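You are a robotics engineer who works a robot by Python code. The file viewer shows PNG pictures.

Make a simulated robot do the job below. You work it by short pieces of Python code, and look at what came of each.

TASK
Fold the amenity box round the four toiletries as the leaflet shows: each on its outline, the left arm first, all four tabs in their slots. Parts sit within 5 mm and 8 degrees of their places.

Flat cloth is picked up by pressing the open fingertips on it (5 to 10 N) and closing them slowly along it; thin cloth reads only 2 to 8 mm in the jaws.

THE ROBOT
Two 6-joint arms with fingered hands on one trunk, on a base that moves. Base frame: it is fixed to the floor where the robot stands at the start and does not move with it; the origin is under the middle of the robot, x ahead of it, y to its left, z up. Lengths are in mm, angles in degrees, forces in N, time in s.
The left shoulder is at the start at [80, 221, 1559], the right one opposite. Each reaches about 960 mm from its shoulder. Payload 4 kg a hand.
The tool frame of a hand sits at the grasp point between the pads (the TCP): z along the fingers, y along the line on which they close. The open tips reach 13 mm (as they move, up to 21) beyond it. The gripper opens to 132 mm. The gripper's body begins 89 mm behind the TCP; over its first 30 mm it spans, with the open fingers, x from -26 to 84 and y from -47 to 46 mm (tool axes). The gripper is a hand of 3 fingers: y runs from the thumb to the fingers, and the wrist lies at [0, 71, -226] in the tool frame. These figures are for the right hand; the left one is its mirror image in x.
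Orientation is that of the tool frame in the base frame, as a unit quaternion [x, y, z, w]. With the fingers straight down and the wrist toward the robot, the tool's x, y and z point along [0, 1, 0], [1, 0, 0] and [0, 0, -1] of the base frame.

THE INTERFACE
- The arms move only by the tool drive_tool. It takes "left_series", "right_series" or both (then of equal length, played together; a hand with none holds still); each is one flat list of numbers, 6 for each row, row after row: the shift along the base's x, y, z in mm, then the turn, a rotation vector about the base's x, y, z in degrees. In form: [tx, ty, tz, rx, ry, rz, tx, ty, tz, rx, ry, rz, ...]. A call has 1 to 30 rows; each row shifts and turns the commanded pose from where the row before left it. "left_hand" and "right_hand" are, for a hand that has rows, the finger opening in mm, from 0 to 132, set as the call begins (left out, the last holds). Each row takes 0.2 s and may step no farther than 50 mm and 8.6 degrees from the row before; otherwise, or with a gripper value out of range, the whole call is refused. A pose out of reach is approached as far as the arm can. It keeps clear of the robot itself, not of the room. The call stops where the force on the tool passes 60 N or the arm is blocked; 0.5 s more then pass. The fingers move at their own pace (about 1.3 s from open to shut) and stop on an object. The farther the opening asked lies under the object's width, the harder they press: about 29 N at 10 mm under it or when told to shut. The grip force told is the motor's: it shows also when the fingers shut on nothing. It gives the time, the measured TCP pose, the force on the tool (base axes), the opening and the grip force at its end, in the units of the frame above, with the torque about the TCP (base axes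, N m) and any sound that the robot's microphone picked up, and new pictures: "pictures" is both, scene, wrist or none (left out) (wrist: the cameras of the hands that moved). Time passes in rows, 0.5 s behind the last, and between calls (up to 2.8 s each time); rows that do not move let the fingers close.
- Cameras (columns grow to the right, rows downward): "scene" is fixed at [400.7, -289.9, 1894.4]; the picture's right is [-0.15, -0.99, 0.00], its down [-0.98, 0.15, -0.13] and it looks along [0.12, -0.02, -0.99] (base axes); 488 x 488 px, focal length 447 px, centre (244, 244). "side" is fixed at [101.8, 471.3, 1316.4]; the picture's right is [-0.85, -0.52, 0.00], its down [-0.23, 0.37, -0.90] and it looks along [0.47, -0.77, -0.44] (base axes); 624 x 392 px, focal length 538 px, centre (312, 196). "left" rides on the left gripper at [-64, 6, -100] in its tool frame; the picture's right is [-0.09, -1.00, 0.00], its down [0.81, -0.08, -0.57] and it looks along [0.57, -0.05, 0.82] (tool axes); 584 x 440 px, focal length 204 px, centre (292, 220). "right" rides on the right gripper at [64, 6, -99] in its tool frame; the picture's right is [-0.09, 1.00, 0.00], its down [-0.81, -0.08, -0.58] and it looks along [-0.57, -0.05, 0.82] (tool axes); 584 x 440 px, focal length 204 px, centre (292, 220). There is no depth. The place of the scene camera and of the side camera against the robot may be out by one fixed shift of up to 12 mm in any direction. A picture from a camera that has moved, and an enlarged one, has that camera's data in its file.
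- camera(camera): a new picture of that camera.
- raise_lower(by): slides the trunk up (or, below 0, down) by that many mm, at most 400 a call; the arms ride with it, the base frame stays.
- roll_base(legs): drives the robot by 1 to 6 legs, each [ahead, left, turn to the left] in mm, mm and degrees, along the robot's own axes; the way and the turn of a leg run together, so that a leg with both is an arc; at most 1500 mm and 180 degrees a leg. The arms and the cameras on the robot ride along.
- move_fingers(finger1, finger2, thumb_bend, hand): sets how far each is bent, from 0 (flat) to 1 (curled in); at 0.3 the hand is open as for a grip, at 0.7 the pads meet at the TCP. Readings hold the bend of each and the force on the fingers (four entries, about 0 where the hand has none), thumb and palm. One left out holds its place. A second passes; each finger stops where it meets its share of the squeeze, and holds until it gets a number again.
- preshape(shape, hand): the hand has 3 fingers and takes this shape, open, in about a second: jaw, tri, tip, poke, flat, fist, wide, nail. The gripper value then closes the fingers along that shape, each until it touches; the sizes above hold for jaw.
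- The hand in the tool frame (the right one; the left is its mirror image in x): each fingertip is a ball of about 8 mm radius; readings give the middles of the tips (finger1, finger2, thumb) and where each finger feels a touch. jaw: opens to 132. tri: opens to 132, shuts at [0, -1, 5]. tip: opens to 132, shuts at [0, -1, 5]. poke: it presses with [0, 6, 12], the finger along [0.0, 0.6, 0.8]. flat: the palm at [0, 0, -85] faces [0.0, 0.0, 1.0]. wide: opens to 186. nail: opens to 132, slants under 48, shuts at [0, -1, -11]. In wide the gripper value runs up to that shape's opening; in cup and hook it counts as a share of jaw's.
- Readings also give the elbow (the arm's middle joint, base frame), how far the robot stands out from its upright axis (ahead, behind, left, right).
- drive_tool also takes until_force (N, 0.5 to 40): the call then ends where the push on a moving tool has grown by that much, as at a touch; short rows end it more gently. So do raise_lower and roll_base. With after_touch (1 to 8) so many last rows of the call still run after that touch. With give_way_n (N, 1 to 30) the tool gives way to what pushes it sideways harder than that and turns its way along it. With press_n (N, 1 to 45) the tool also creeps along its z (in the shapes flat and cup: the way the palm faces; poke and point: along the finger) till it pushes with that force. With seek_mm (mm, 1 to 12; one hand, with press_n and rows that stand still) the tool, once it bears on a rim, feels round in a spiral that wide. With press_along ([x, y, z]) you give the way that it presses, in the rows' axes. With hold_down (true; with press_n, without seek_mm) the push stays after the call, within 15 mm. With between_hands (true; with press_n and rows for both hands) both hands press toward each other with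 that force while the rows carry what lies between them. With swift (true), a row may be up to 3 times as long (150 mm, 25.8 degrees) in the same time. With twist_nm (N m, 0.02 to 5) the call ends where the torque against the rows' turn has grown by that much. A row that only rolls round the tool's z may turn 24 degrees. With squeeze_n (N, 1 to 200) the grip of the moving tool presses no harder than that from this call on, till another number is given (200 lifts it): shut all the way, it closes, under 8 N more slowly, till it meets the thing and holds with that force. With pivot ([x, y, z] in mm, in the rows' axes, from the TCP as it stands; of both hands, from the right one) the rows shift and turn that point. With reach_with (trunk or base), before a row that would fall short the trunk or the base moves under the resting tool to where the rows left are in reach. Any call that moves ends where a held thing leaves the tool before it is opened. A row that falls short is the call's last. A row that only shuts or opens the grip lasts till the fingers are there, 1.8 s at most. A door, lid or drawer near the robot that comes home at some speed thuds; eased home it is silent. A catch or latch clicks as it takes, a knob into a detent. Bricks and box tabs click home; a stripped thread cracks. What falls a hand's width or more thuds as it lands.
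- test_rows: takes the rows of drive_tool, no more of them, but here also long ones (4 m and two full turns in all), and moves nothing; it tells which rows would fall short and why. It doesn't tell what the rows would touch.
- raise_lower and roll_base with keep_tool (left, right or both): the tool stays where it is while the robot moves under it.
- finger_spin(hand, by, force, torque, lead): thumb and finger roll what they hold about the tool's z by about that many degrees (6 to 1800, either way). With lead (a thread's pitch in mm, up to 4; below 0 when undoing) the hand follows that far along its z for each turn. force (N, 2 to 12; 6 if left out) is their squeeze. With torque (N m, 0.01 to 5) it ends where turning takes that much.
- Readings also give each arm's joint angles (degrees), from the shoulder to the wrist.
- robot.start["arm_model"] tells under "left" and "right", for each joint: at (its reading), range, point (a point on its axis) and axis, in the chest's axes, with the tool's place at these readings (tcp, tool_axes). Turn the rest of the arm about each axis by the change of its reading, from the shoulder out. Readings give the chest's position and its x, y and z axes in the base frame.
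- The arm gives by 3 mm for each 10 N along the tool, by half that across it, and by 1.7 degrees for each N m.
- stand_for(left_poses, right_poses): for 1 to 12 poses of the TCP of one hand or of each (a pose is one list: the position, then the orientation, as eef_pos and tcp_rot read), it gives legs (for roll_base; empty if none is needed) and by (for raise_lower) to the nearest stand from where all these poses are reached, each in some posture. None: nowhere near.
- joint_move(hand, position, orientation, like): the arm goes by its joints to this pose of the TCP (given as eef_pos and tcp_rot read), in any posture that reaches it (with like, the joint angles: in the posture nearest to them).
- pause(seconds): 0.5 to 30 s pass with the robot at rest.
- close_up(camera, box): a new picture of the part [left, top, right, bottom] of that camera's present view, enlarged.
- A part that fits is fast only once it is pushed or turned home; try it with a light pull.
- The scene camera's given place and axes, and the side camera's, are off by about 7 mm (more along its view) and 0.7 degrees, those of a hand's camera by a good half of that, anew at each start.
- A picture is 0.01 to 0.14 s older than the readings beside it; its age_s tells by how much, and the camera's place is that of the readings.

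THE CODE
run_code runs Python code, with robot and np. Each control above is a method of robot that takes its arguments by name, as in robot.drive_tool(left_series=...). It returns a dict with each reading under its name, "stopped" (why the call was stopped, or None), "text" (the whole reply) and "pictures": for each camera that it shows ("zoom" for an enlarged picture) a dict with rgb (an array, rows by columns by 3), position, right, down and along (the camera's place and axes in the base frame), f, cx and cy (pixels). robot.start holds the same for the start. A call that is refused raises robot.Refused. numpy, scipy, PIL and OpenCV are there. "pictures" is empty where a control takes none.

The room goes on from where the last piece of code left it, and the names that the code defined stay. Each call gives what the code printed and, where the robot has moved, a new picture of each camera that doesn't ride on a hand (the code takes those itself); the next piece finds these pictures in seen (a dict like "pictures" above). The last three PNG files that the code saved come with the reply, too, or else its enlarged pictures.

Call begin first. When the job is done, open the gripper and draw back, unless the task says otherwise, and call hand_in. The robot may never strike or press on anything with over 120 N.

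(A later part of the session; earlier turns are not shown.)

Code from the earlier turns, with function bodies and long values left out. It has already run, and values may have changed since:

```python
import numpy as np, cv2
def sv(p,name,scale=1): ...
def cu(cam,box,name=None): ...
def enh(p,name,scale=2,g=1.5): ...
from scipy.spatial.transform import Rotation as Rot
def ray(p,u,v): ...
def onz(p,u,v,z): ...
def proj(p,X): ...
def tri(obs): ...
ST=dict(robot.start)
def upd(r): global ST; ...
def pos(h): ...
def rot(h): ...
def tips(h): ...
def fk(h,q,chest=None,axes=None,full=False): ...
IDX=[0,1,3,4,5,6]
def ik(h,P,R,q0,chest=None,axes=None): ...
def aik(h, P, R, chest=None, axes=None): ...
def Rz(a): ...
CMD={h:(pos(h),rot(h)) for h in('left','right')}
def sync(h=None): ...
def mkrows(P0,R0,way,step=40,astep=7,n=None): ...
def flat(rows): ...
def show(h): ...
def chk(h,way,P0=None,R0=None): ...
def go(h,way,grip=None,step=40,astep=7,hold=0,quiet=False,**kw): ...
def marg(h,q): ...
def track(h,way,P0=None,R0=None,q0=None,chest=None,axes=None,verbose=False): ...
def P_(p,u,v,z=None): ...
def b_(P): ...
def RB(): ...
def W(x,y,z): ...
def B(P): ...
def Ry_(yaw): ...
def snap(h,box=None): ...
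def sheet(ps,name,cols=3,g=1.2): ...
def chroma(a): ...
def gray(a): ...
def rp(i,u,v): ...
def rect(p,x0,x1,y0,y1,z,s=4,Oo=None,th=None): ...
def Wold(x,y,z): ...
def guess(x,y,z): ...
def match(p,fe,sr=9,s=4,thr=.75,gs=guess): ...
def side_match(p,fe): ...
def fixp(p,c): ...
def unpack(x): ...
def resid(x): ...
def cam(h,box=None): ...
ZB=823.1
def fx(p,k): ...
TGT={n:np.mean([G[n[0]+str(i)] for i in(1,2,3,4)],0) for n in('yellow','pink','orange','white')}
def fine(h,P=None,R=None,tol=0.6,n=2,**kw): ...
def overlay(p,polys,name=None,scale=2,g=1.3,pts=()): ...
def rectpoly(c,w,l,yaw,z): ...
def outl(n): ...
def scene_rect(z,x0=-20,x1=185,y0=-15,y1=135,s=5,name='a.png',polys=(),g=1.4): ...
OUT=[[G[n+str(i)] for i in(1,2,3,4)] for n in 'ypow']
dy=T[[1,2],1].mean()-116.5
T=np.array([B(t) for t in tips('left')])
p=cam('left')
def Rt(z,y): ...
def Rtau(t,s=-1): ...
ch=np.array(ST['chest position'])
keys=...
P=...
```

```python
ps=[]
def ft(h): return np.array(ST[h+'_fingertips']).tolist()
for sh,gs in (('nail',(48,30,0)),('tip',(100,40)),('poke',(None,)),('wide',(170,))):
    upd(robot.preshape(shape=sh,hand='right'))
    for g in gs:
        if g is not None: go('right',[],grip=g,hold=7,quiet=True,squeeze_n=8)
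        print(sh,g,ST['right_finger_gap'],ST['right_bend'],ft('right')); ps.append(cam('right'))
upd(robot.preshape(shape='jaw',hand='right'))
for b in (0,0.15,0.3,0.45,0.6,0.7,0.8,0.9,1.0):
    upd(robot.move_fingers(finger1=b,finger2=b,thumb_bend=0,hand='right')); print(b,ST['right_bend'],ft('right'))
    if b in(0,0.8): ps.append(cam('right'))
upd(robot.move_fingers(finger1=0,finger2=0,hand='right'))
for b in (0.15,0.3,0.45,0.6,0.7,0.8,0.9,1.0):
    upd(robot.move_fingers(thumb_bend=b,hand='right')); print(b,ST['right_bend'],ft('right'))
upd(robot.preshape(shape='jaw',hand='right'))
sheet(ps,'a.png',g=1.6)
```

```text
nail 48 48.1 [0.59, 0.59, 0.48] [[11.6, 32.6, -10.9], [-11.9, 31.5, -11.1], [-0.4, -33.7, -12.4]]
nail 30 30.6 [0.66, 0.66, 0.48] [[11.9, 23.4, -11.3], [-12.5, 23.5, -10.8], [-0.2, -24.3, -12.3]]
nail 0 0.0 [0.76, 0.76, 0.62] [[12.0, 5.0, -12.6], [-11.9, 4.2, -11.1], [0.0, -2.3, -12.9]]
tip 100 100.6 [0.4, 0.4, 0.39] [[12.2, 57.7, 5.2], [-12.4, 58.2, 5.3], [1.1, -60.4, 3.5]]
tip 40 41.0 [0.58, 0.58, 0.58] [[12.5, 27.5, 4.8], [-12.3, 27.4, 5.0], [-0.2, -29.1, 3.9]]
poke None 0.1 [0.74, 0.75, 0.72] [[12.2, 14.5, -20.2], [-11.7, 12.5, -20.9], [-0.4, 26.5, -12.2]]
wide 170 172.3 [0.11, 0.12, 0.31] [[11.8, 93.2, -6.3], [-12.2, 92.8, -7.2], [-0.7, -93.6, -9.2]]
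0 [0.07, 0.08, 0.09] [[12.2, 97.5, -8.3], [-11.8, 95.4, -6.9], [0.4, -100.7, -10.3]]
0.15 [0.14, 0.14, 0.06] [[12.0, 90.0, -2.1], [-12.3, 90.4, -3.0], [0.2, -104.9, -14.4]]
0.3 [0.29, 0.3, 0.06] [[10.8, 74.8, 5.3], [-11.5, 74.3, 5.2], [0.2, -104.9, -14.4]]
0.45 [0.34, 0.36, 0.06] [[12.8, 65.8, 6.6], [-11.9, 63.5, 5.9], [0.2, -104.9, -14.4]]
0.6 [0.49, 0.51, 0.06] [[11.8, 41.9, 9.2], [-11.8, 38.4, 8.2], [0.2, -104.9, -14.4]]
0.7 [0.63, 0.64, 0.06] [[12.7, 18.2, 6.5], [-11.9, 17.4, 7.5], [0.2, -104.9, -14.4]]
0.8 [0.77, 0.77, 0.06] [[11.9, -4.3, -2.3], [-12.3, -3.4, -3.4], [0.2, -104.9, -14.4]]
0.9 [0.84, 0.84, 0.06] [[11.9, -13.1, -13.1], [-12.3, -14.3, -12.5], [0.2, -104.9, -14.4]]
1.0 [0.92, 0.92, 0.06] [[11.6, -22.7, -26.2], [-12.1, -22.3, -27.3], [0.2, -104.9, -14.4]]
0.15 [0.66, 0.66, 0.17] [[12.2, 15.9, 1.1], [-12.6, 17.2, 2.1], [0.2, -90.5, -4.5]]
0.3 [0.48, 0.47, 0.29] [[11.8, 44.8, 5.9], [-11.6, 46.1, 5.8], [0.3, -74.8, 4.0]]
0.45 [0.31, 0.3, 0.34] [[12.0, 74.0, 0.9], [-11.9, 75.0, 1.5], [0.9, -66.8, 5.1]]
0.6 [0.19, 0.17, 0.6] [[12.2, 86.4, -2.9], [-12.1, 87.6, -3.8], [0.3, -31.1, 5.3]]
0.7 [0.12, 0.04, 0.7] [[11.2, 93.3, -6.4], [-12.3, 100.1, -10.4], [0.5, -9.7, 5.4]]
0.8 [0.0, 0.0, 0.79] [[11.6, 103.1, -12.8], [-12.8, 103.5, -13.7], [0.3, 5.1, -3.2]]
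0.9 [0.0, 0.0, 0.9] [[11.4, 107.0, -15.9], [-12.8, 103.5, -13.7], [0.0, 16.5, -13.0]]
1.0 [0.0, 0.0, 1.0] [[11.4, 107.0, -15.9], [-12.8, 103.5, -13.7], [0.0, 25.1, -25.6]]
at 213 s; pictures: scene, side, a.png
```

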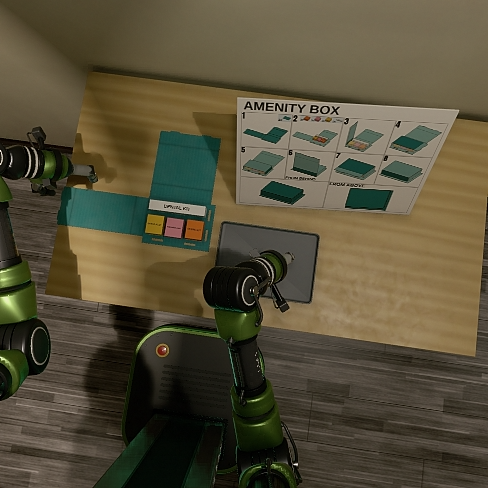

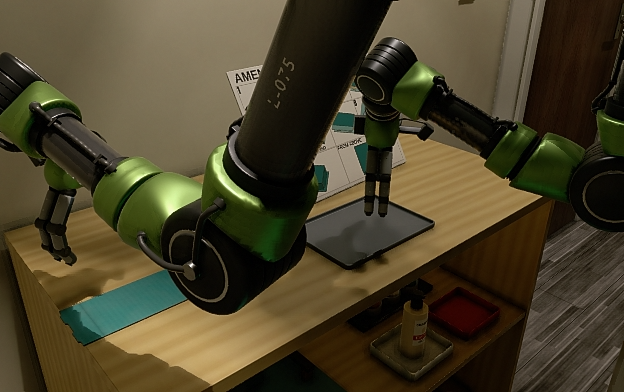

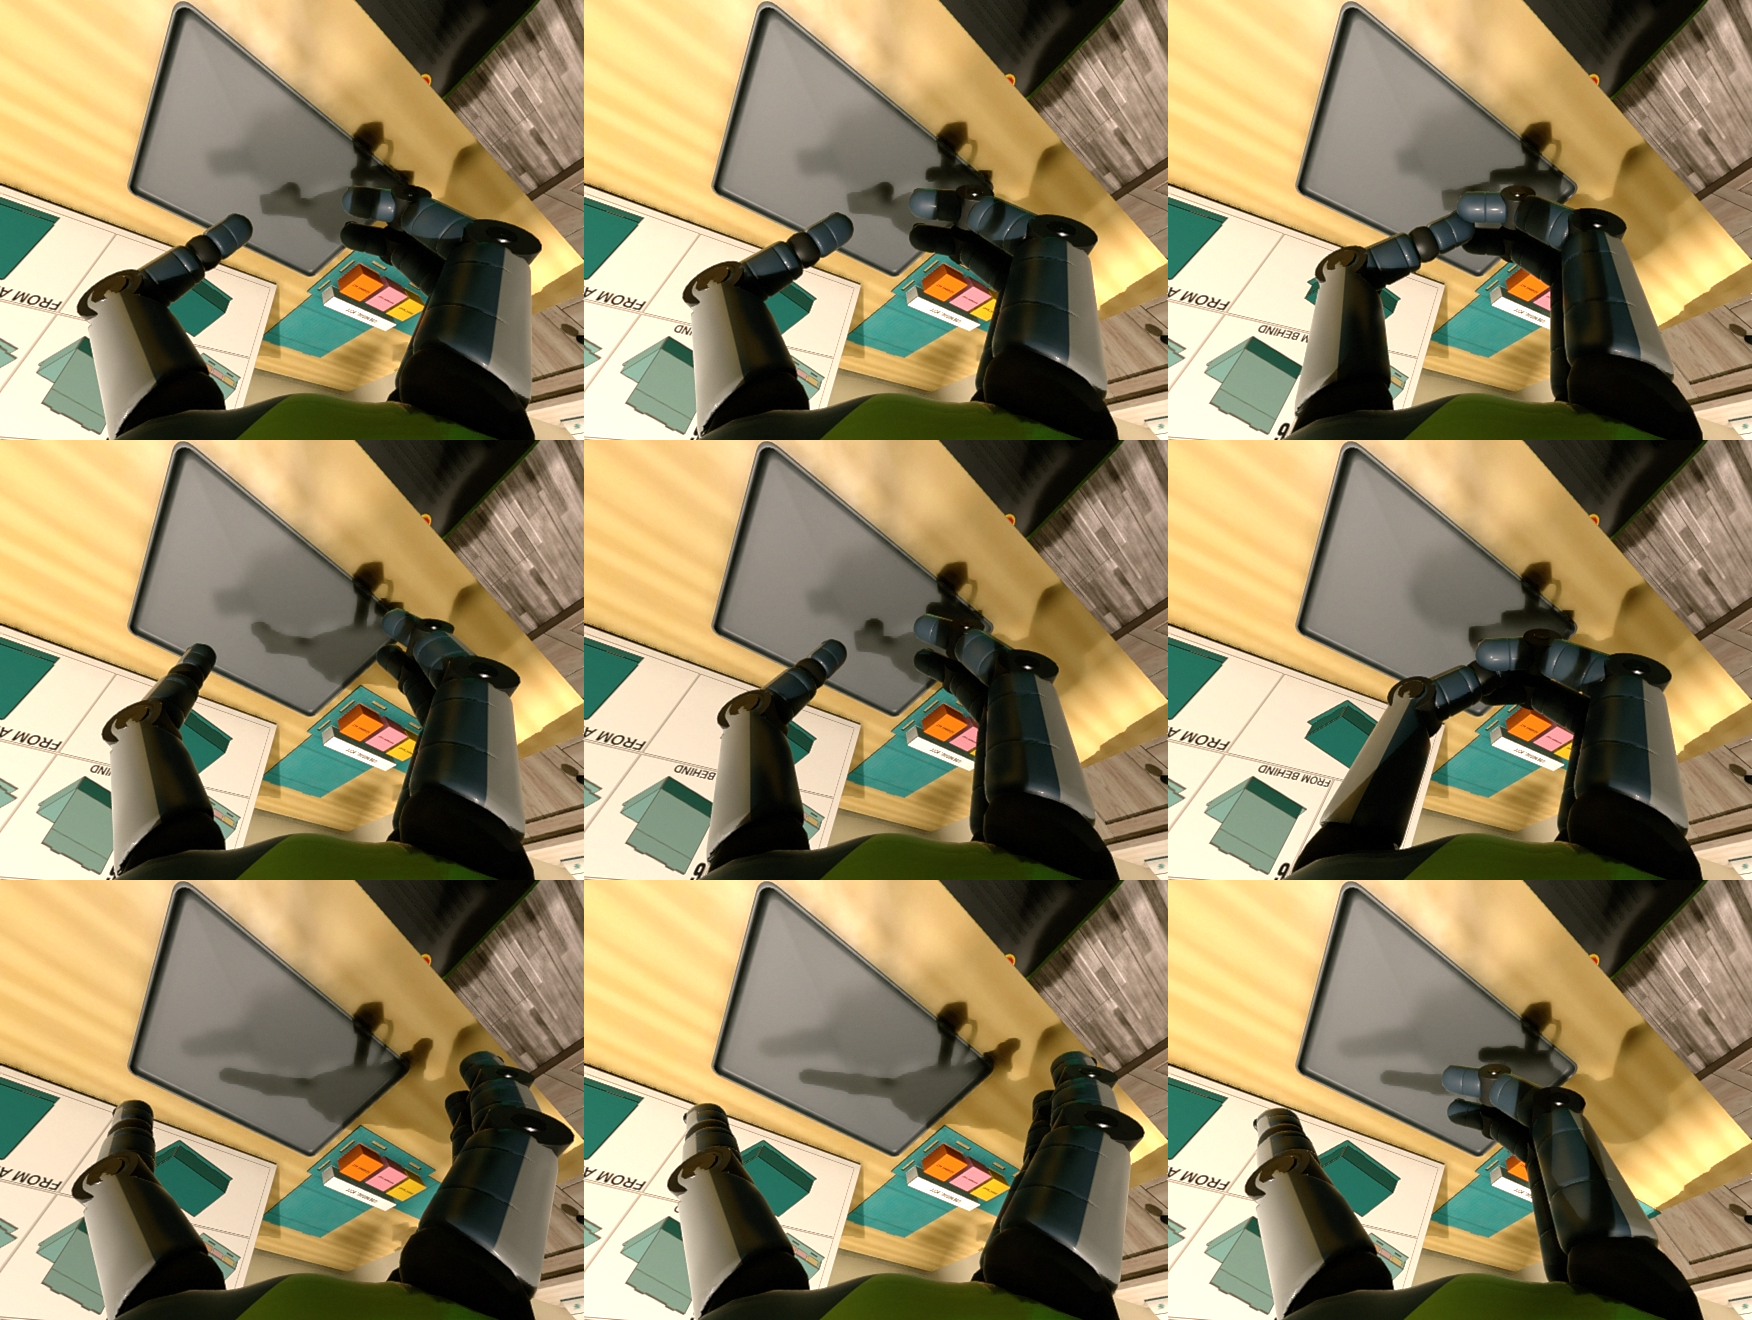

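```python
sync()
def sd_(a): return np.sin(np.radians(a))
def cd_(a): return np.cos(np.radians(a))
def Rpl(t): # left hand in the X-Z plane, fingers on the outer (left/under) side; t=0 down, 90 pointing +X
    return Rt([sd_(t),0,-cd_(t)],[-cd_(t),0,-sd_(t)])
def at(Pb,R,off): return W(*Pb)-R.apply(off)   # TCP so that the tool point off lies at box point Pb
ch=np.array(ST['chest position'])
FO=np.array([0,28.5,5.])
for cz in(1418,1350,1300,1260):
    print(cz)
    for Pb,t in (((-222,63,805),60),((-222,63,805),45),((-150,63,970),20),((0,63,1030),0),((0,63,1030),-20),((100,63,1000),-50),((150,63,930),-70)):
        o=aik('left',at(Pb,Rpl(t),FO),Rpl(t),chest=[ch[0],ch[1],cz]); print('  ',Pb,t,[(np.round(q[IDX]).astype(int).tolist(),int(m)) for q,m in o])
    for tl,yw in((30,0),(30,-30),(45,-30),(20,-30)):
        R=Rz(yw)*Rt([0,sd_(tl),-cd_(tl)],[0,-cd_(tl),-sd_(tl)])
        o=aik('right',at((76,6,832),R,[0,74,5]),R,chest=[ch[0],ch[1],cz]); print('  R',tl,yw,[(np.round(q[IDX]).astype(int).tolist(),int(m)) for q,m in o])
print(ST['right_joint angles'])
```

```text
1418
   (-222, 63, 805) 60 []
   (-222, 63, 805) 45 []
   (-150, 63, 970) 20 [([21, 19, 94, -113, 118, -79], -3), ([21, 19, 94, 67, -118, 101], -3)]
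   (0, 63, 1030) 0 [([-7, 20, 108, -136, 114, -59], 0), ([-7, 20, 108, 44, -114, 121], 0)]
   (0, 63, 1030) -20 [([-17, 23, 104, -158, 119, -61], -4), ([-17, 23, 104, 22, -119, 119], -4)]
   (100, 63, 1000) -50 [([-37, 32, 74, 171, 112, -56], -7), ([-37, 32, 74, -9, -112, 124], 2)]
   (150, 63, 930) -70 []
  R 30 0 [([-43, 2, 93, 122, 49, 65], 42), ([-43, 2, 93, -58, -49, -115], 54)]
  R 30 -30 [([-47, 9, 83, 111, 79, 83], 36), ([-47, 9, 83, -69, -79, -97], 36)]
  R 45 -30 [([-53, 9, 78, 95, 83, 93], 32), ([-53, 9, 78, -85, -83, -87], 32)]
  R 20 -30 [([-42, 11, 84, 122, 78, 77], 37), ([-42, 11, 84, -58, -78, -103], 37)]
1350
   (-222, 63, 805) 60 []
   (-222, 63, 805) 45 [([35, 32, 45, -105, 122, -109], -7), ([35, 32, 45, 75, -122, 71], -7)]
   (-150, 63, 970) 20 [([21, 23, 100, -108, 122, -68], -6), ([21, 23, 100, 72, -122, 112], -6)]
   (0, 63, 1030) 0 [([-7, 27, 111, -132, 121, -51], -6), ([-7, 27, 111, 48, -121, 129], -6)]
   (0, 63, 1030) -20 [([-17, 29, 108, -156, 128, -57], -13), ([-17, 29, 108, 24, -128, 123], -13)]
   (100, 63, 1000) -50 [([-37, 35, 80, 171, 122, -57], -6), ([-37, 35, 80, -9, -122, 123], -6)]
   (150, 63, 930) -70 [([-45, 48, 35, 158, 104, -47], 5), ([-45, 48, 35, -22, -104, 133], 11)]
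  R 30 0 [([-43, 2, 103, 129, 55, 53], 35), ([-43, 2, 103, -51, -55, -127], 43)]
  R 30 -30 [([-47, 10, 94, 113, 83, 72], 32), ([-47, 10, 94, -67, -83, -108], 32)]
  R 45 -30 [([-53, 8, 90, 96, 84, 81], 30), ([-53, 8, 90, -84, -84, -99], 30)]
  R 20 -30 [([-43, 12, 94, 124, 84, 67], 31), ([-43, 12, 94, -56, -84, -113], 31)]
1300
   (-222, 63, 805) 60 [([37, 37, 35, -92, 128, -105], -13), ([37, 37, 35, 88, -128, 75], -13)]
   (-222, 63, 805) 45 [([35, 29, 59, -98, 124, -96], -9), ([35, 29, 59, 82, -124, 84], -9)]
   (-150, 63, 970) 20 [([21, 26, 104, -103, 124, -59], -8), ([21, 26, 104, 77, -124, 121], -8)]
   (0, 63, 1030) 0 [([-7, 32, 113, -128, 126, -45], -10), ([-7, 32, 113, 52, -126, 135], -10)]
   (0, 63, 1030) -20 [([-17, 34, 109, -153, 134, -53], -19), ([-17, 34, 109, 27, -134, 127], -19)]
   (100, 63, 1000) -50 [([-37, 38, 84, 170, 128, -59], -12), ([-37, 38, 84, -10, -128, 121], -12)]
   (150, 63, 930) -70 [([-45, 46, 47, 157, 114, -51], 1), ([-45, 46, 47, -23, -114, 129], 1)]
  R 30 0 [([-43, 4, 110, 133, 61, 46], 31), ([-43, 4, 110, -47, -61, -134], 37)]
  R 30 -30 [([-47, 11, 101, 113, 86, 65], 28), ([-47, 11, 101, -67, -86, -115], 28)]
  R 45 -30 [([-53, 9, 98, 97, 85, 73], 29), ([-53, 9, 98, -83, -85, -107], 29)]
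  R 20 -30 [([-43, 14, 101, 124, 88, 61], 26), ([-43, 14, 101, -56, -88, -119], 26)]
1260
   (-222, 63, 805) 60 [([37, 33, 49, -84, 128, -92], -12), ([37, 33, 49, 96, -128, 88], -12)]
   (-222, 63, 805) 45 [([35, 28, 66, -93, 125, -88], -10), ([35, 28, 66, 87, -125, 92], -10)]
   (-150, 63, 970) 20 [([21, 30, 106, -99, 125, -53], -9), ([21, 30, 106, 81, -125, 127], -9)]
   (0, 63, 1030) 0 [([-7, 37, 113, -125, 129, -39], -13), ([-7, 37, 113, 55, -129, 141], -13)]
   (0, 63, 1030) -20 [([-17, 38, 110, -151, 138, -49], -23), ([-17, 38, 110, 29, -138, 131], -23)]
   (100, 63, 1000) -50 [([-37, 41, 86, 169, 133, -60], -17), ([-37, 41, 86, -11, -133, 120], -17)]
   (150, 63, 930) -70 [([-45, 46, 54, 156, 120, -54], -4), ([-45, 46, 54, -24, -120, 126], -4)]
  R 30 0 [([-43, 6, 114, 135, 65, 40], 28), ([-43, 6, 114, -45, -65, -140], 32)]
  R 30 -30 [([-47, 13, 105, 114, 89, 59], 26), ([-47, 13, 105, -66, -89, -121], 26)]
  R 45 -30 [([-53, 10, 103, 97, 86, 67], 29), ([-53, 10, 103, -83, -86, -113], 29)]
  R 20 -30 [([-43, 16, 105, 124, 92, 56], 23), ([-43, 16, 105, -56, -92, -124], 23)]
[-18.2, -7.1, 0.0, 120.9, -36.4, -95.3, -121.6]
at 213 s; pictures: none, as the robot has not moved
```

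```python
def Rps(t,ps): return Rt([cd_(ps)*sd_(t),sd_(ps),-cd_(ps)*cd_(t)],[-cd_(t),0,-sd_(t)])
for cz in(1418,1350):
  for ps in(35,55,80):
    print(cz,ps)
    for Pb,t in (((-222,38,805),60),((-222,38,805),90),((-150,38,970),45),((0,38,1000),0),((80,38,950),-45),((125,38,900),-70)):
        o=aik('left',at(Pb,Rps(t,ps),FO),Rps(t,ps),chest=[ch[0],ch[1],cz]); print('  ',Pb,t,[(np.round(q[IDX]).astype(int).tolist(),int(m)) for q,m in o if q[5]<0])
```

```text
1418 35
   (-222, 38, 805) 60 [([46, 19, 39, 92, -113, 43], 1)]
   (-222, 38, 805) 90 []
   (-150, 38, 970) 45 [([36, -2, 103, 93, -100, 78], 15)]
   (0, 38, 1000) 0 [([-10, -7, 129, 34, -82, 95], 18)]
   (80, 38, 950) -45 [([-43, 5, 102, -17, -87, 107], 27)]
   (125, 38, 900) -70 [([-52, 17, 67, -35, -87, 115], 27)]
1418 55
   (-222, 38, 805) 60 [([47, 8, 50, 104, -105, 34], 10)]
   (-222, 38, 805) 90 []
   (-150, 38, 970) 45 [([36, -13, 107, 98, -86, 58], 28)]
   (0, 38, 1000) 0 [([-13, -19, 129, 36, -56, 76], 17)]
   (80, 38, 950) -45 [([-45, -6, 108, -22, -68, 98], 39)]
   (125, 38, 900) -70 [([-54, 5, 81, -40, -74, 103], 40)]
1418 80
   (-222, 38, 805) 60 [([41, 0, 48, 124, -97, 11], 18)]
   (-222, 38, 805) 90 [([39, 5, 36, 144, -99, 30], 15)]
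   (-150, 38, 970) 45 [([29, -21, 103, 116, -70, 24], 43)]
   (0, 38, 1000) 0 [([-15, -26, 119, 69, -27, 27], 28)]
   (80, 38, 950) -45 [([-41, -17, 107, -22, -36, 83], 40)]
   (125, 38, 900) -70 [([-50, -8, 90, -43, -50, 88], 56)]
1350 35
   (-222, 38, 805) 60 [([46, 11, 64, 99, -112, 62], 3)]
   (-222, 38, 805) 90 []
   (-150, 38, 970) 45 [([36, 0, 113, 94, -99, 89], 16)]
   (0, 38, 1000) 0 [([-10, -1, 135, 34, -93, 102], 11)]
   (80, 38, 950) -45 [([-43, 8, 110, -17, -98, 104], 16)]
   (125, 38, 900) -70 [([-52, 16, 80, -35, -97, 108], 18)]
1350 55
   (-222, 38, 805) 60 [([47, 0, 72, 107, -101, 49], 14)]
   (-222, 38, 805) 90 [([47, 8, 49, 128, -105, 59], 9)]
   (-150, 38, 970) 45 [([36, -12, 118, 97, -85, 70], 28)]
   (0, 38, 1000) 0 [([-13, -15, 138, 32, -67, 84], 9)]
   (80, 38, 950) -45 [([-45, -4, 117, -20, -78, 94], 29)]
   (125, 38, 900) -70 [([-54, 4, 93, -39, -83, 96], 31)]
1350 80
   (-222, 38, 805) 60 [([41, -9, 72, 124, -88, 24], 26)]
   (-222, 38, 805) 90 [([39, -7, 66, 144, -85, 40], 19)]
   (-150, 38, 970) 45 [([29, -23, 116, 112, -65, 35], 31)]
   (0, 38, 1000) 0 [([-15, -26, 130, 51, -33, 46], 17)]
   (80, 38, 950) -45 [([-41, -17, 118, -17, -47, 77], 28)]
   (125, 38, 900) -70 [([-50, -10, 103, -37, -59, 79], 44)]
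at 213 s; pictures: none, as the robot has not moved
```

```python
go('left',[(W(-260,0,960),Rps(20,35))],grip=60)
r=upd(robot.raise_lower(by=-45,keep_tool='both')); sync(); print(r['stopped'],ST['chest position'])
go('right',[],grip=132,hold=5,squeeze_n=200)
RH=Rt([0,sd_(25),-cd_(25)],[0,-cd_(25),-sd_(25)])
fo=np.array(ST['right_fingertips'])[:2].mean(0); print(fo)
way=[(W(200,0,930),Ry_(150)),(at((76,5,880),RH,fo),RH),(at((76,5,845),RH,fo),RH)]
c=chk('right',way); print(track('right',way),c)
def tipsB(h): return np.array([B(t) for t in tips(h)])
if 'every' in c:
    go('right',way,hold=2); fine('right',tol=1); print(tipsB('right'))
    overlay(cam('right'),[],'a.png',pts=[W(*t[:2],ZB) for t in tipsB('right')])
```

```text
left pos [657.5 203.9 960.6] F [0.1, -0.1, 0.4] gap 59.3 gf 0.1 q [48.3, 2.3, 0.0, 104.9, 73.3, -114.4, 64.1]
None [99.7, -27.8, 1397.8]
right pos [ 458.1 -318.4  918.2] F [-1.0, 0.5, 0.5] gap 131.9 gf 0.2 q [-18.2, -5.9, 0.0, 123.4, -36.6, -98.4, -123.9]
[-0.6  73.9   5.25]
((17.8, 5, 0), array([ -41.12,    3.46,    0.  ,   97.63,  -47.44,  -53.95, -126.92])) every row is in reach
right pos [ 631.9 -139.   881. ] F [-0.2, 0.1, 0.1] gap 131.9 gf 0.1 q [-41.6, 3.7, 0.0, 97.9, -47.8, -54.6, -126.6]
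[[ 88.16   4.18 844.86]
 [ 63.56   4.51 845.18]
 [ 76.74 138.94 908.7 ]]
at 222 s; pictures: scene, side, a.png
```

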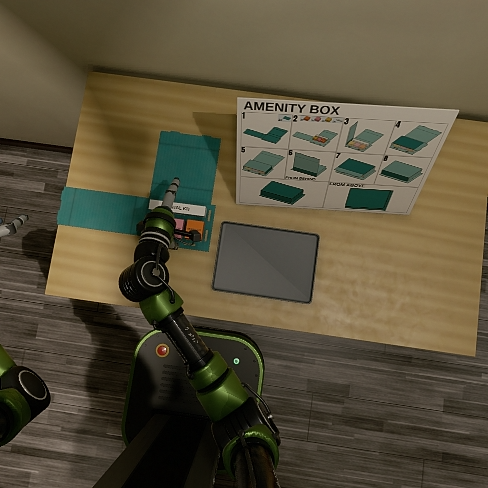

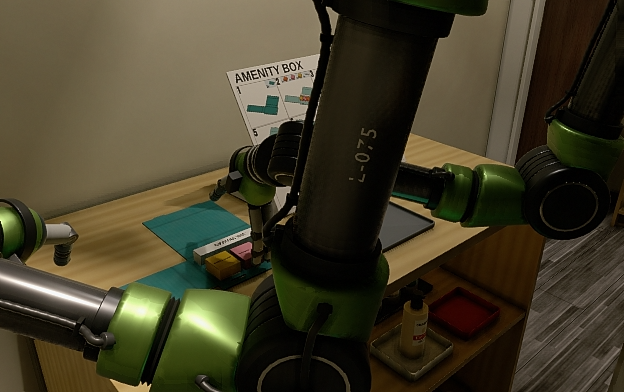

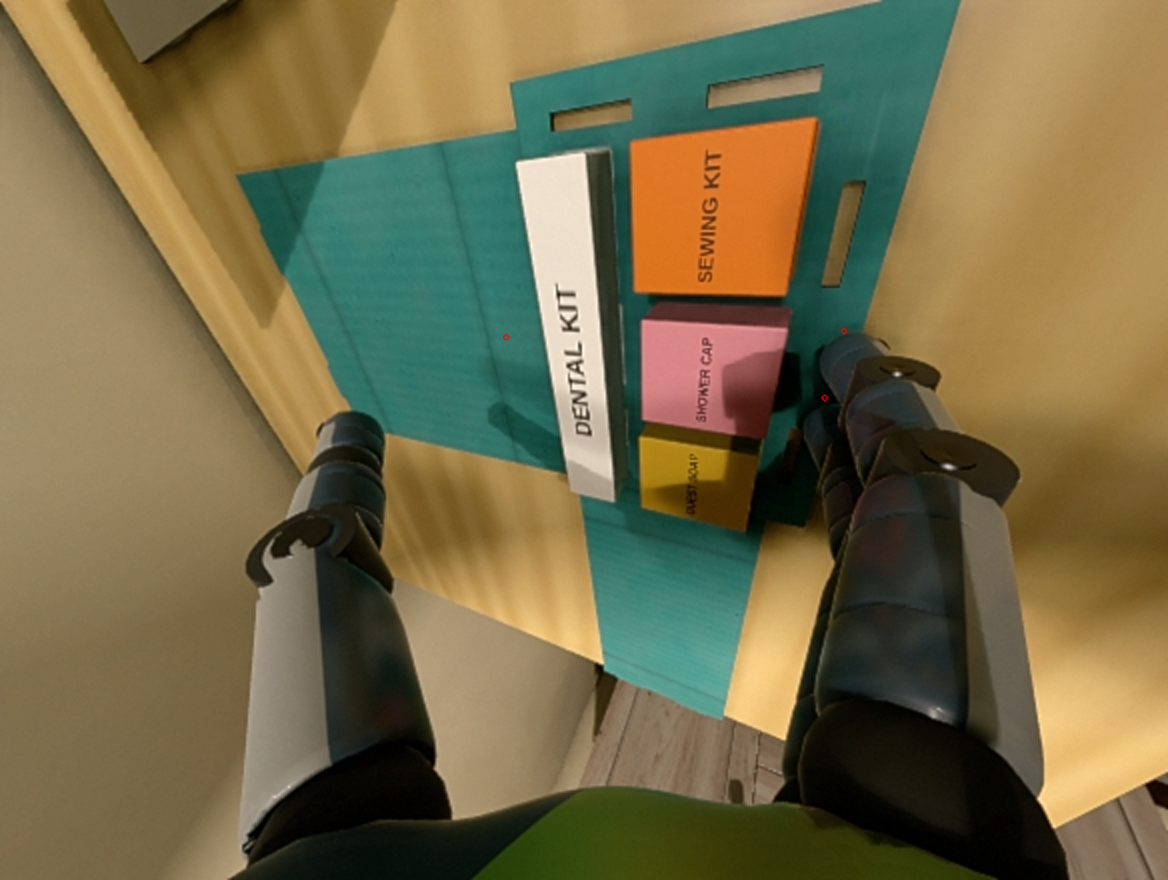

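```python
print(ft('left'))
FN=np.array(ST['left_fingertips'][1])  # near finger
R1=Rps(60,55)
way=[(at((-270,38,900),R1,FN),R1)]
c=chk('left',way); print(track('left',way),c); go('left',way)
r=upd(robot.raise_lower(by=-35,keep_tool='both')); sync(); print(r['stopped'],ST['chest position'])
way=[(at((-245,38,840),R1,FN),R1),(at((-238,38,804),R1,FN),R1)]
c=chk('left',way); print(track('left',way),c)
if 'every' in c:
    go('left',way,step=15,hold=2); fine('left',tol=1); print(tipsB('left'))
LY0,LY1=15.3,110.9
def chainL(a1,a2,a3,off=(0,0)):
    p=np.array([-0.3,ZB-1.5]); pts=[p]; a=0
    for L,d in((31.3,a1),(152.5,a2),(29.1,a3),(3.2,0)):
        a+=d; p=p+L*np.array([-cd_(a),sd_(a)]); pts.append(p)
    return np.array(pts)
def polysL(a1,a2,a3,off=(0,0)):
    c=chainL(a1,a2,a3); w=lambda i,y: W(c[i,0]+off[0],y+off[1],c[i,1])
    return [[w(i,LY0),w(i+1,LY0),w(i+1,LY1),w(i,LY1)] for i in range(3)]+[[w(3,a),w(4,a+1.5),w(4,b-1.5),w(3,b)] for a,b in((25.5,50.6),(75.8,100.9))]
overlay(cam('left'),polysL(0,0,0),'a.png',pts=tips('left'),g=1.6)
```

```text
[[-11.5, 38.3, 4.8], [12.1, 37.9, 3.7], [0.2, -38.8, 3.4]]
((2.1, 5, 0), array([  51.05,    4.27,    0.  ,   77.81,  108.45, -101.37,   59.69])) every row is in reach
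left pos [701.3 193.6 936.1] F [-0.7, -0.1, -0.5] gap 59.3 gf 0.1 q [51.5, 4.1, 0.0, 77.9, 108.8, -101.6, 59.8]
None [99.8, -28.4, 1362.0]
((13.2, 5, 4), array([  48.05,    3.56,    0.  ,   68.09,  106.92, -101.75,   48.64])) every row is in reach
left pos [690.1 164.  843.1] F [-0.3, -0.6, 0.1] gap 59.3 gf 0.0 q [48.8, 3.6, 0.0, 68.5, 106.9, -102.6, 49.1]
[[-252.8    53.53  813.48]
 [-236.35   39.15  804.47]
 [-206.55   45.92  875.82]]
at 229 s; pictures: scene, side, a.png
```

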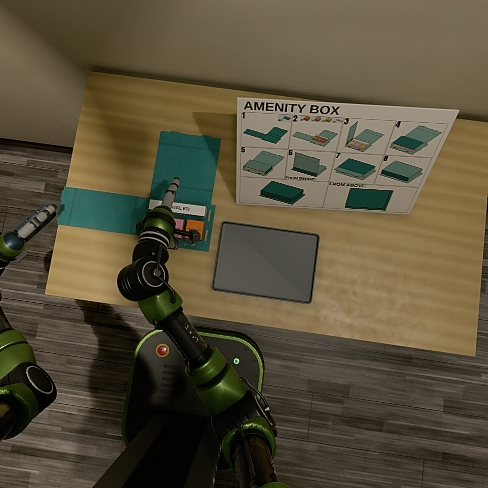

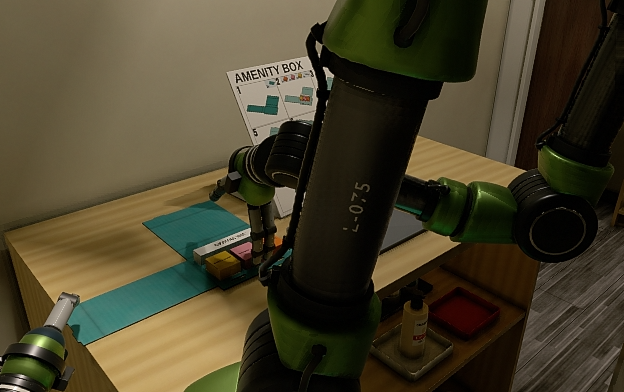

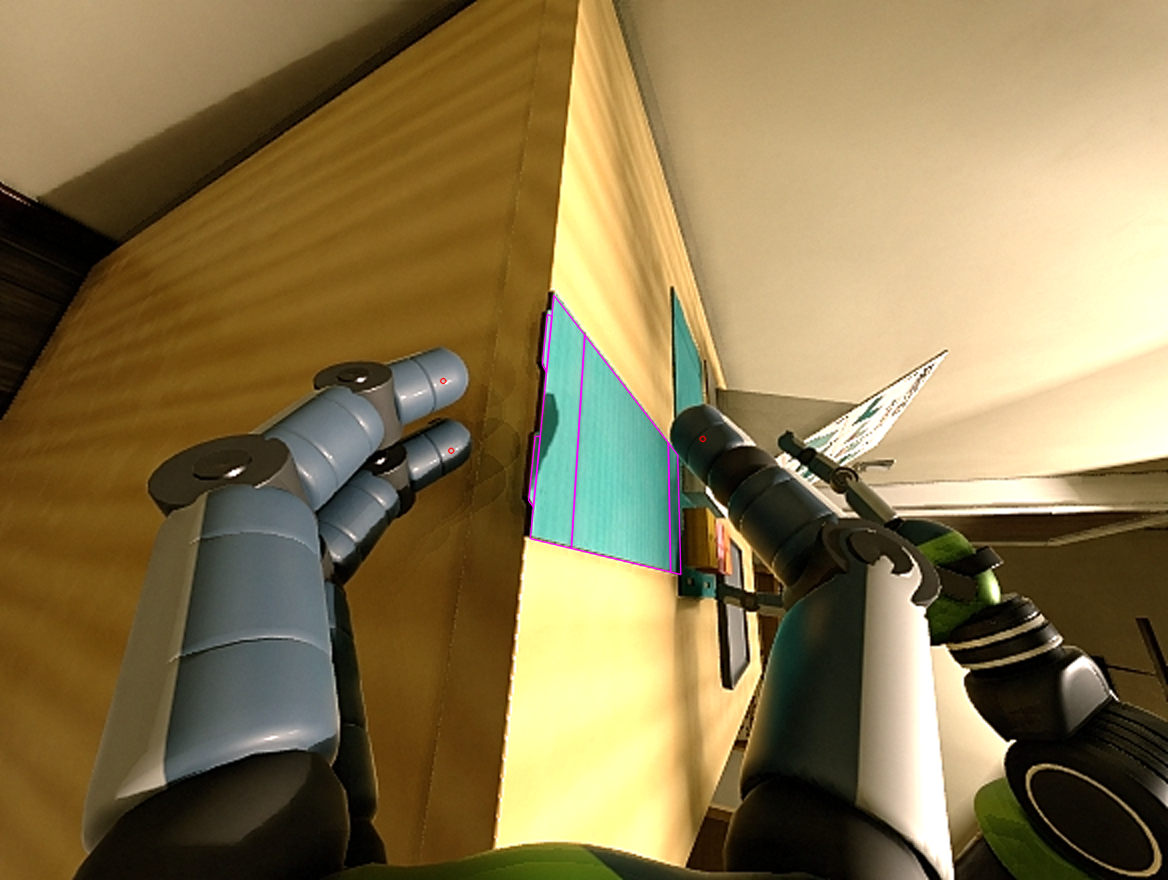

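```python
print(tipsB('right'))
T=tipsB('right')[:2].mean(0); P=B(pos('right'))
go('right',[(W(P[0],P[1]+5.5-T[1],P[2]+834-T[2]),None)],step=4,hold=1); print(tipsB('right'))
r=go('right',[],hold=6,press_n=6,press_along=[0,0,-1],hold_down=True); print(tipsB('right'),ST['right_finger forces'])
go('left',[(at((-221.5,38,804),R1,FN),R1)],step=3,hold=1,until_force=4); print(tipsB('left'))
go('left',[(at((-221.5,38,832),R1,FN),R1)],step=3,hold=2); print(tipsB('left'),ST['left_finger forces'],ST['right_force'])
overlay(cam('left'),polysL(5.5,0,0),'a.png',pts=tips('left'),g=1.3)
```

```text
[[ 88.3    4.37 844.77]
 [ 63.7    4.82 844.87]
 [ 76.96 139.19 908.5 ]]
right pos [ 631.  -138.   869.8] F [1.0, 0.3, -0.1] gap 131.9 gf 0.1 q [-42.0, 4.3, 0.0, 101.2, -46.2, -57.9, -130.4]
[[ 88.43   6.44 833.86]
 [ 63.83   6.9  833.92]
 [ 77.04 141.34 897.42]]
right pos [ 630.7 -139.2  866.8] F [-0.7, -1.4, 6.0] gap 131.9 gf 0.1 q [-41.7, 4.4, 0.0, 100.7, -45.6, -57.7, -130.5]
[[ 89.83   6.16 831.54]
 [ 65.73   6.98 832.83]
 [ 78.07 141.69 893.67]] [1.5, 3.8, 0.0, 0.1, 0.0, 0.0]
left pos [688.1 148.  842.1] F [-0.1, -0.7, -0.2] gap 59.3 gf 0.1 q [46.8, 1.7, 0.0, 70.5, 107.5, -100.2, 48.7]
[[-238.52   53.97  812.28]
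 [-222.07   39.6   803.27]
 [-192.27   46.36  874.62]]
left pos [687.3 146.  871. ] F [0.2, 0.1, -0.7] gap 59.4 gf 0.0 q [46.7, -0.2, 0.0, 77.8, 108.3, -98.4, 53.9]
[[-236.43   53.74  841.21]
 [-219.98   39.38  832.19]
 [-190.08   46.21  903.49]] [0.1, 0.2, 0.0, 0.1, 0.1, 0.0] [-0.3, 0.5, 5.3]
at 235 s; pictures: scene, side, a.png
```

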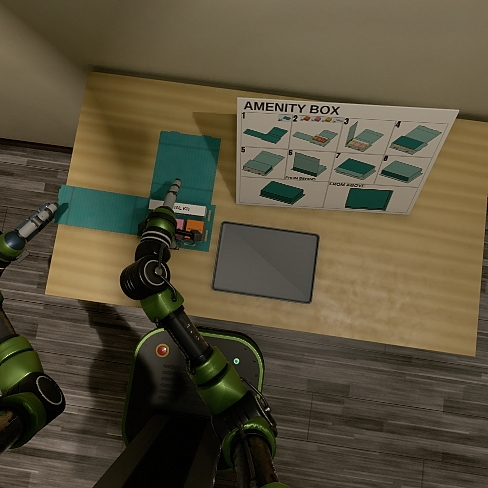

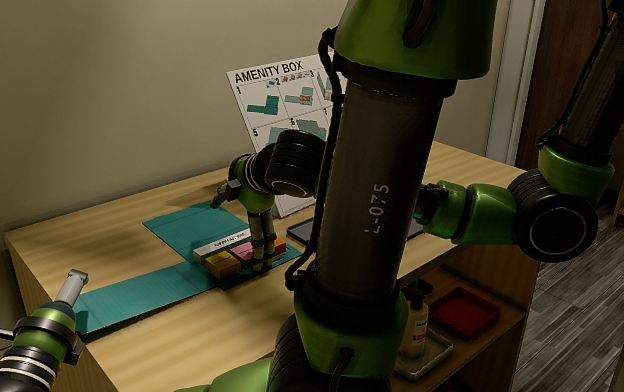

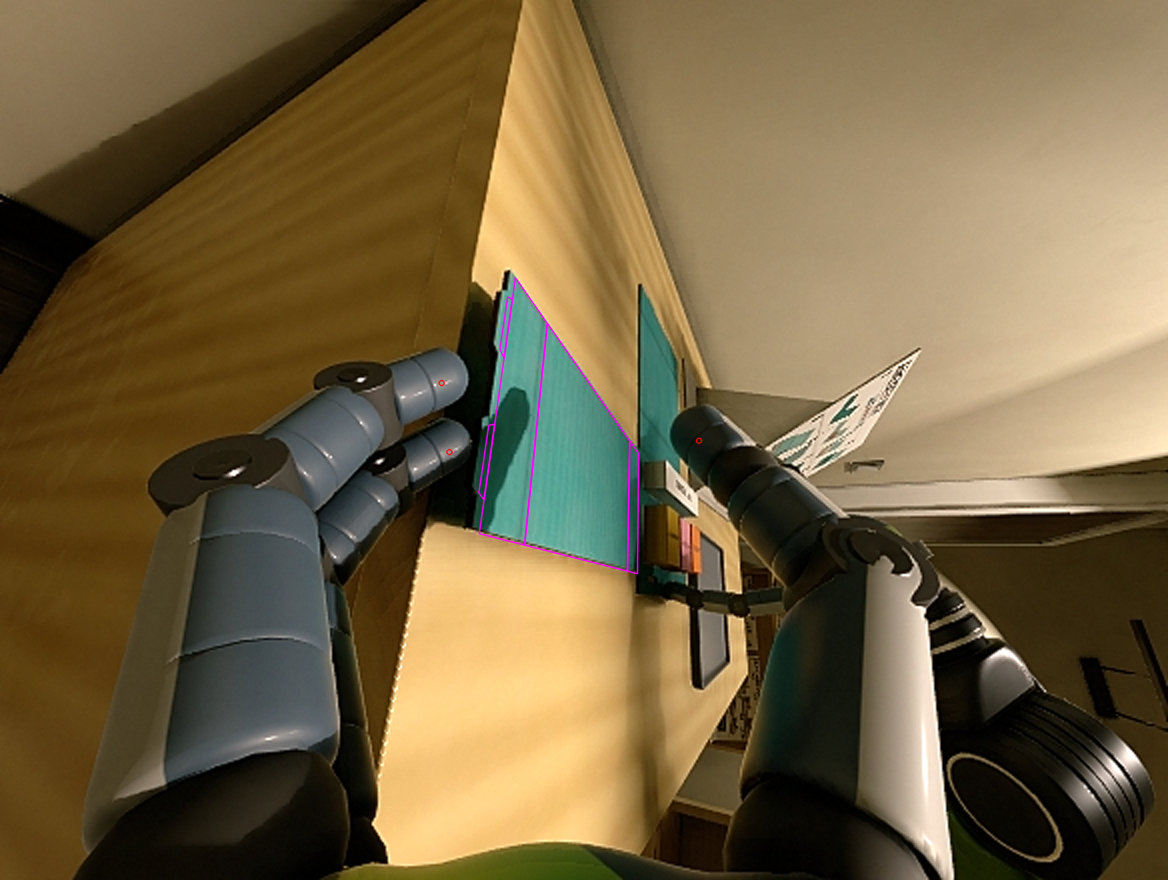

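```python
def under(th,r,y=38,d=9.5): return (-0.3-r*cd_(th)-d*sd_(th),y,ZB-1.5+r*sd_(th)-d*cd_(th))
def pose_u(th,r,t=None,ps=55,d=9.5,y=38):
    R=Rps(min(60,90-th) if t is None else t,ps); return (at(under(th,r,y,d),R,FN),R)
way=[pose_u(9,208),pose_u(14,190),pose_u(22,180),pose_u(30,175),pose_u(38,175),pose_u(45,175)]
c=chk('left',way); print(track('left',way),c)
go('left',way,step=8,astep=3,hold=2); print(tipsB('left'),ST['left_finger forces'],ST['right_force'])
overlay(cam('left'),polysL(45,0,0),'a.png',pts=tips('left'),g=1.3)
overlay(cam('scene',[50,150,230,330]),polysL(45,0,0),'b.png',g=1.3)
```

```text
((18.8, 5, 0), array([ 31.92, -13.03,   0.  , 113.86,  96.66, -81.28,  63.94])) every row is in reach
left pos [657.9  50.3 975.6] F [0.3, -0.5, -0.2] gap 59.9 gf 0.1 q [32.3, -13.2, 0.0, 114.5, 96.7, -81.4, 64.3]
[[-144.2    54.03  953.37]
 [-129.58   38.92  940.31]
 [ -82.31   45.6  1001.51]] [0.0, 0.5, 0.0, 0.1, 0.0, 0.0] [0.1, 0.8, 5.5]
at 241 s; pictures: scene, side, a.png, b.png
```

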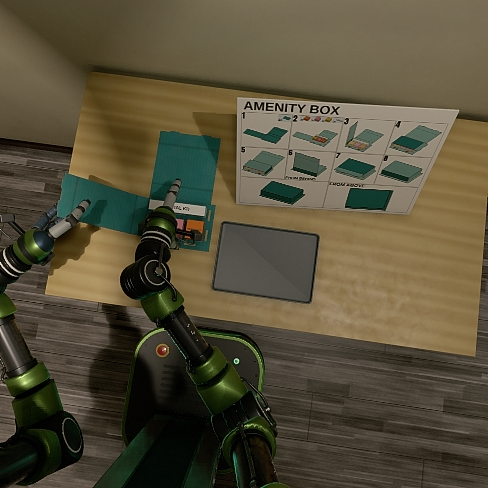

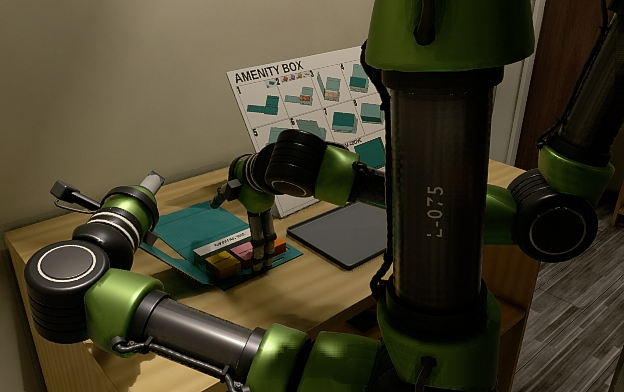

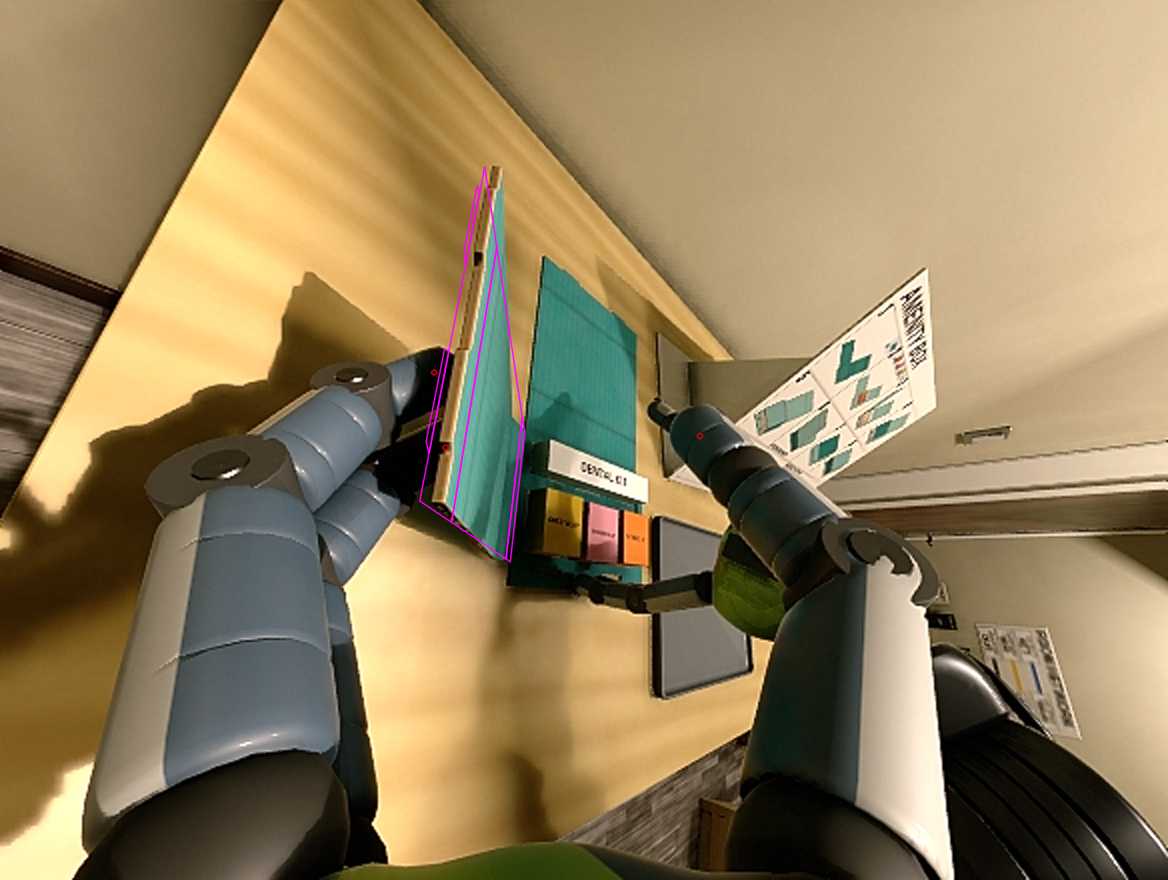

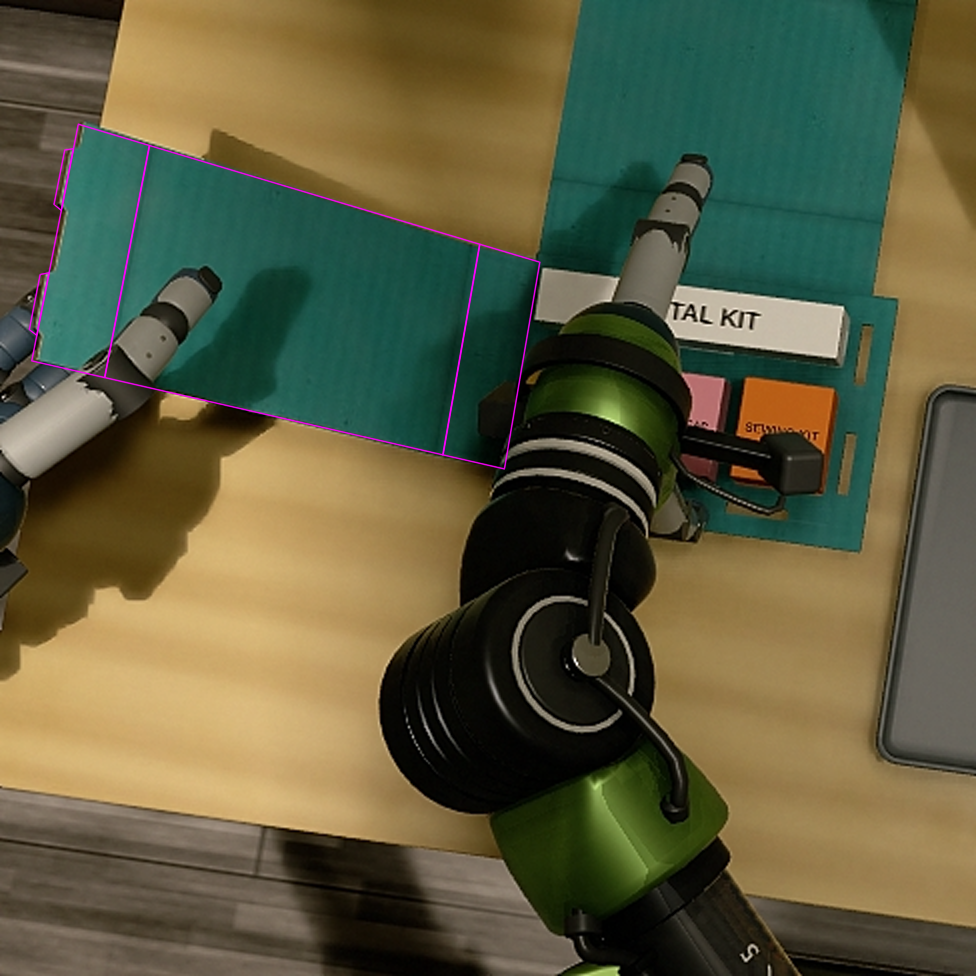

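```python
overlay(cam('side',[110,200,290,313]),polysL(28,21,0),'a.png',g=1.8)
go('left',[pose_u(35,175),pose_u(25,178),pose_u(15,190)],step=8,astep=3,hold=3); print(tipsB('left'),ST['left_finger forces'],ST['right_force'])
overlay(cam('side',[40,200,290,357]),polysL(15,0,0),'b.png',g=1.8)
overlay(cam('left'),polysL(15,0,0),'c.png',pts=tips('left'),g=1.3)
```

```text
left pos [676.9 113.9 903.1] F [0.1, -0.4, 0.8] gap 59.9 gf 0.0 q [42.7, -5.2, 0.0, 88.4, 109.4, -93.3, 58.0]
[[-202.4    53.85  873.64]
 [-186.12   38.85  864.24]
 [-156.45   45.29  935.68]] [0.1, 0.1, 0.0, 0.0, 0.0, 0.1] [0.5, -0.6, 5.5]
at 244 s; pictures: scene, side, a.png, b.png, c.png
```

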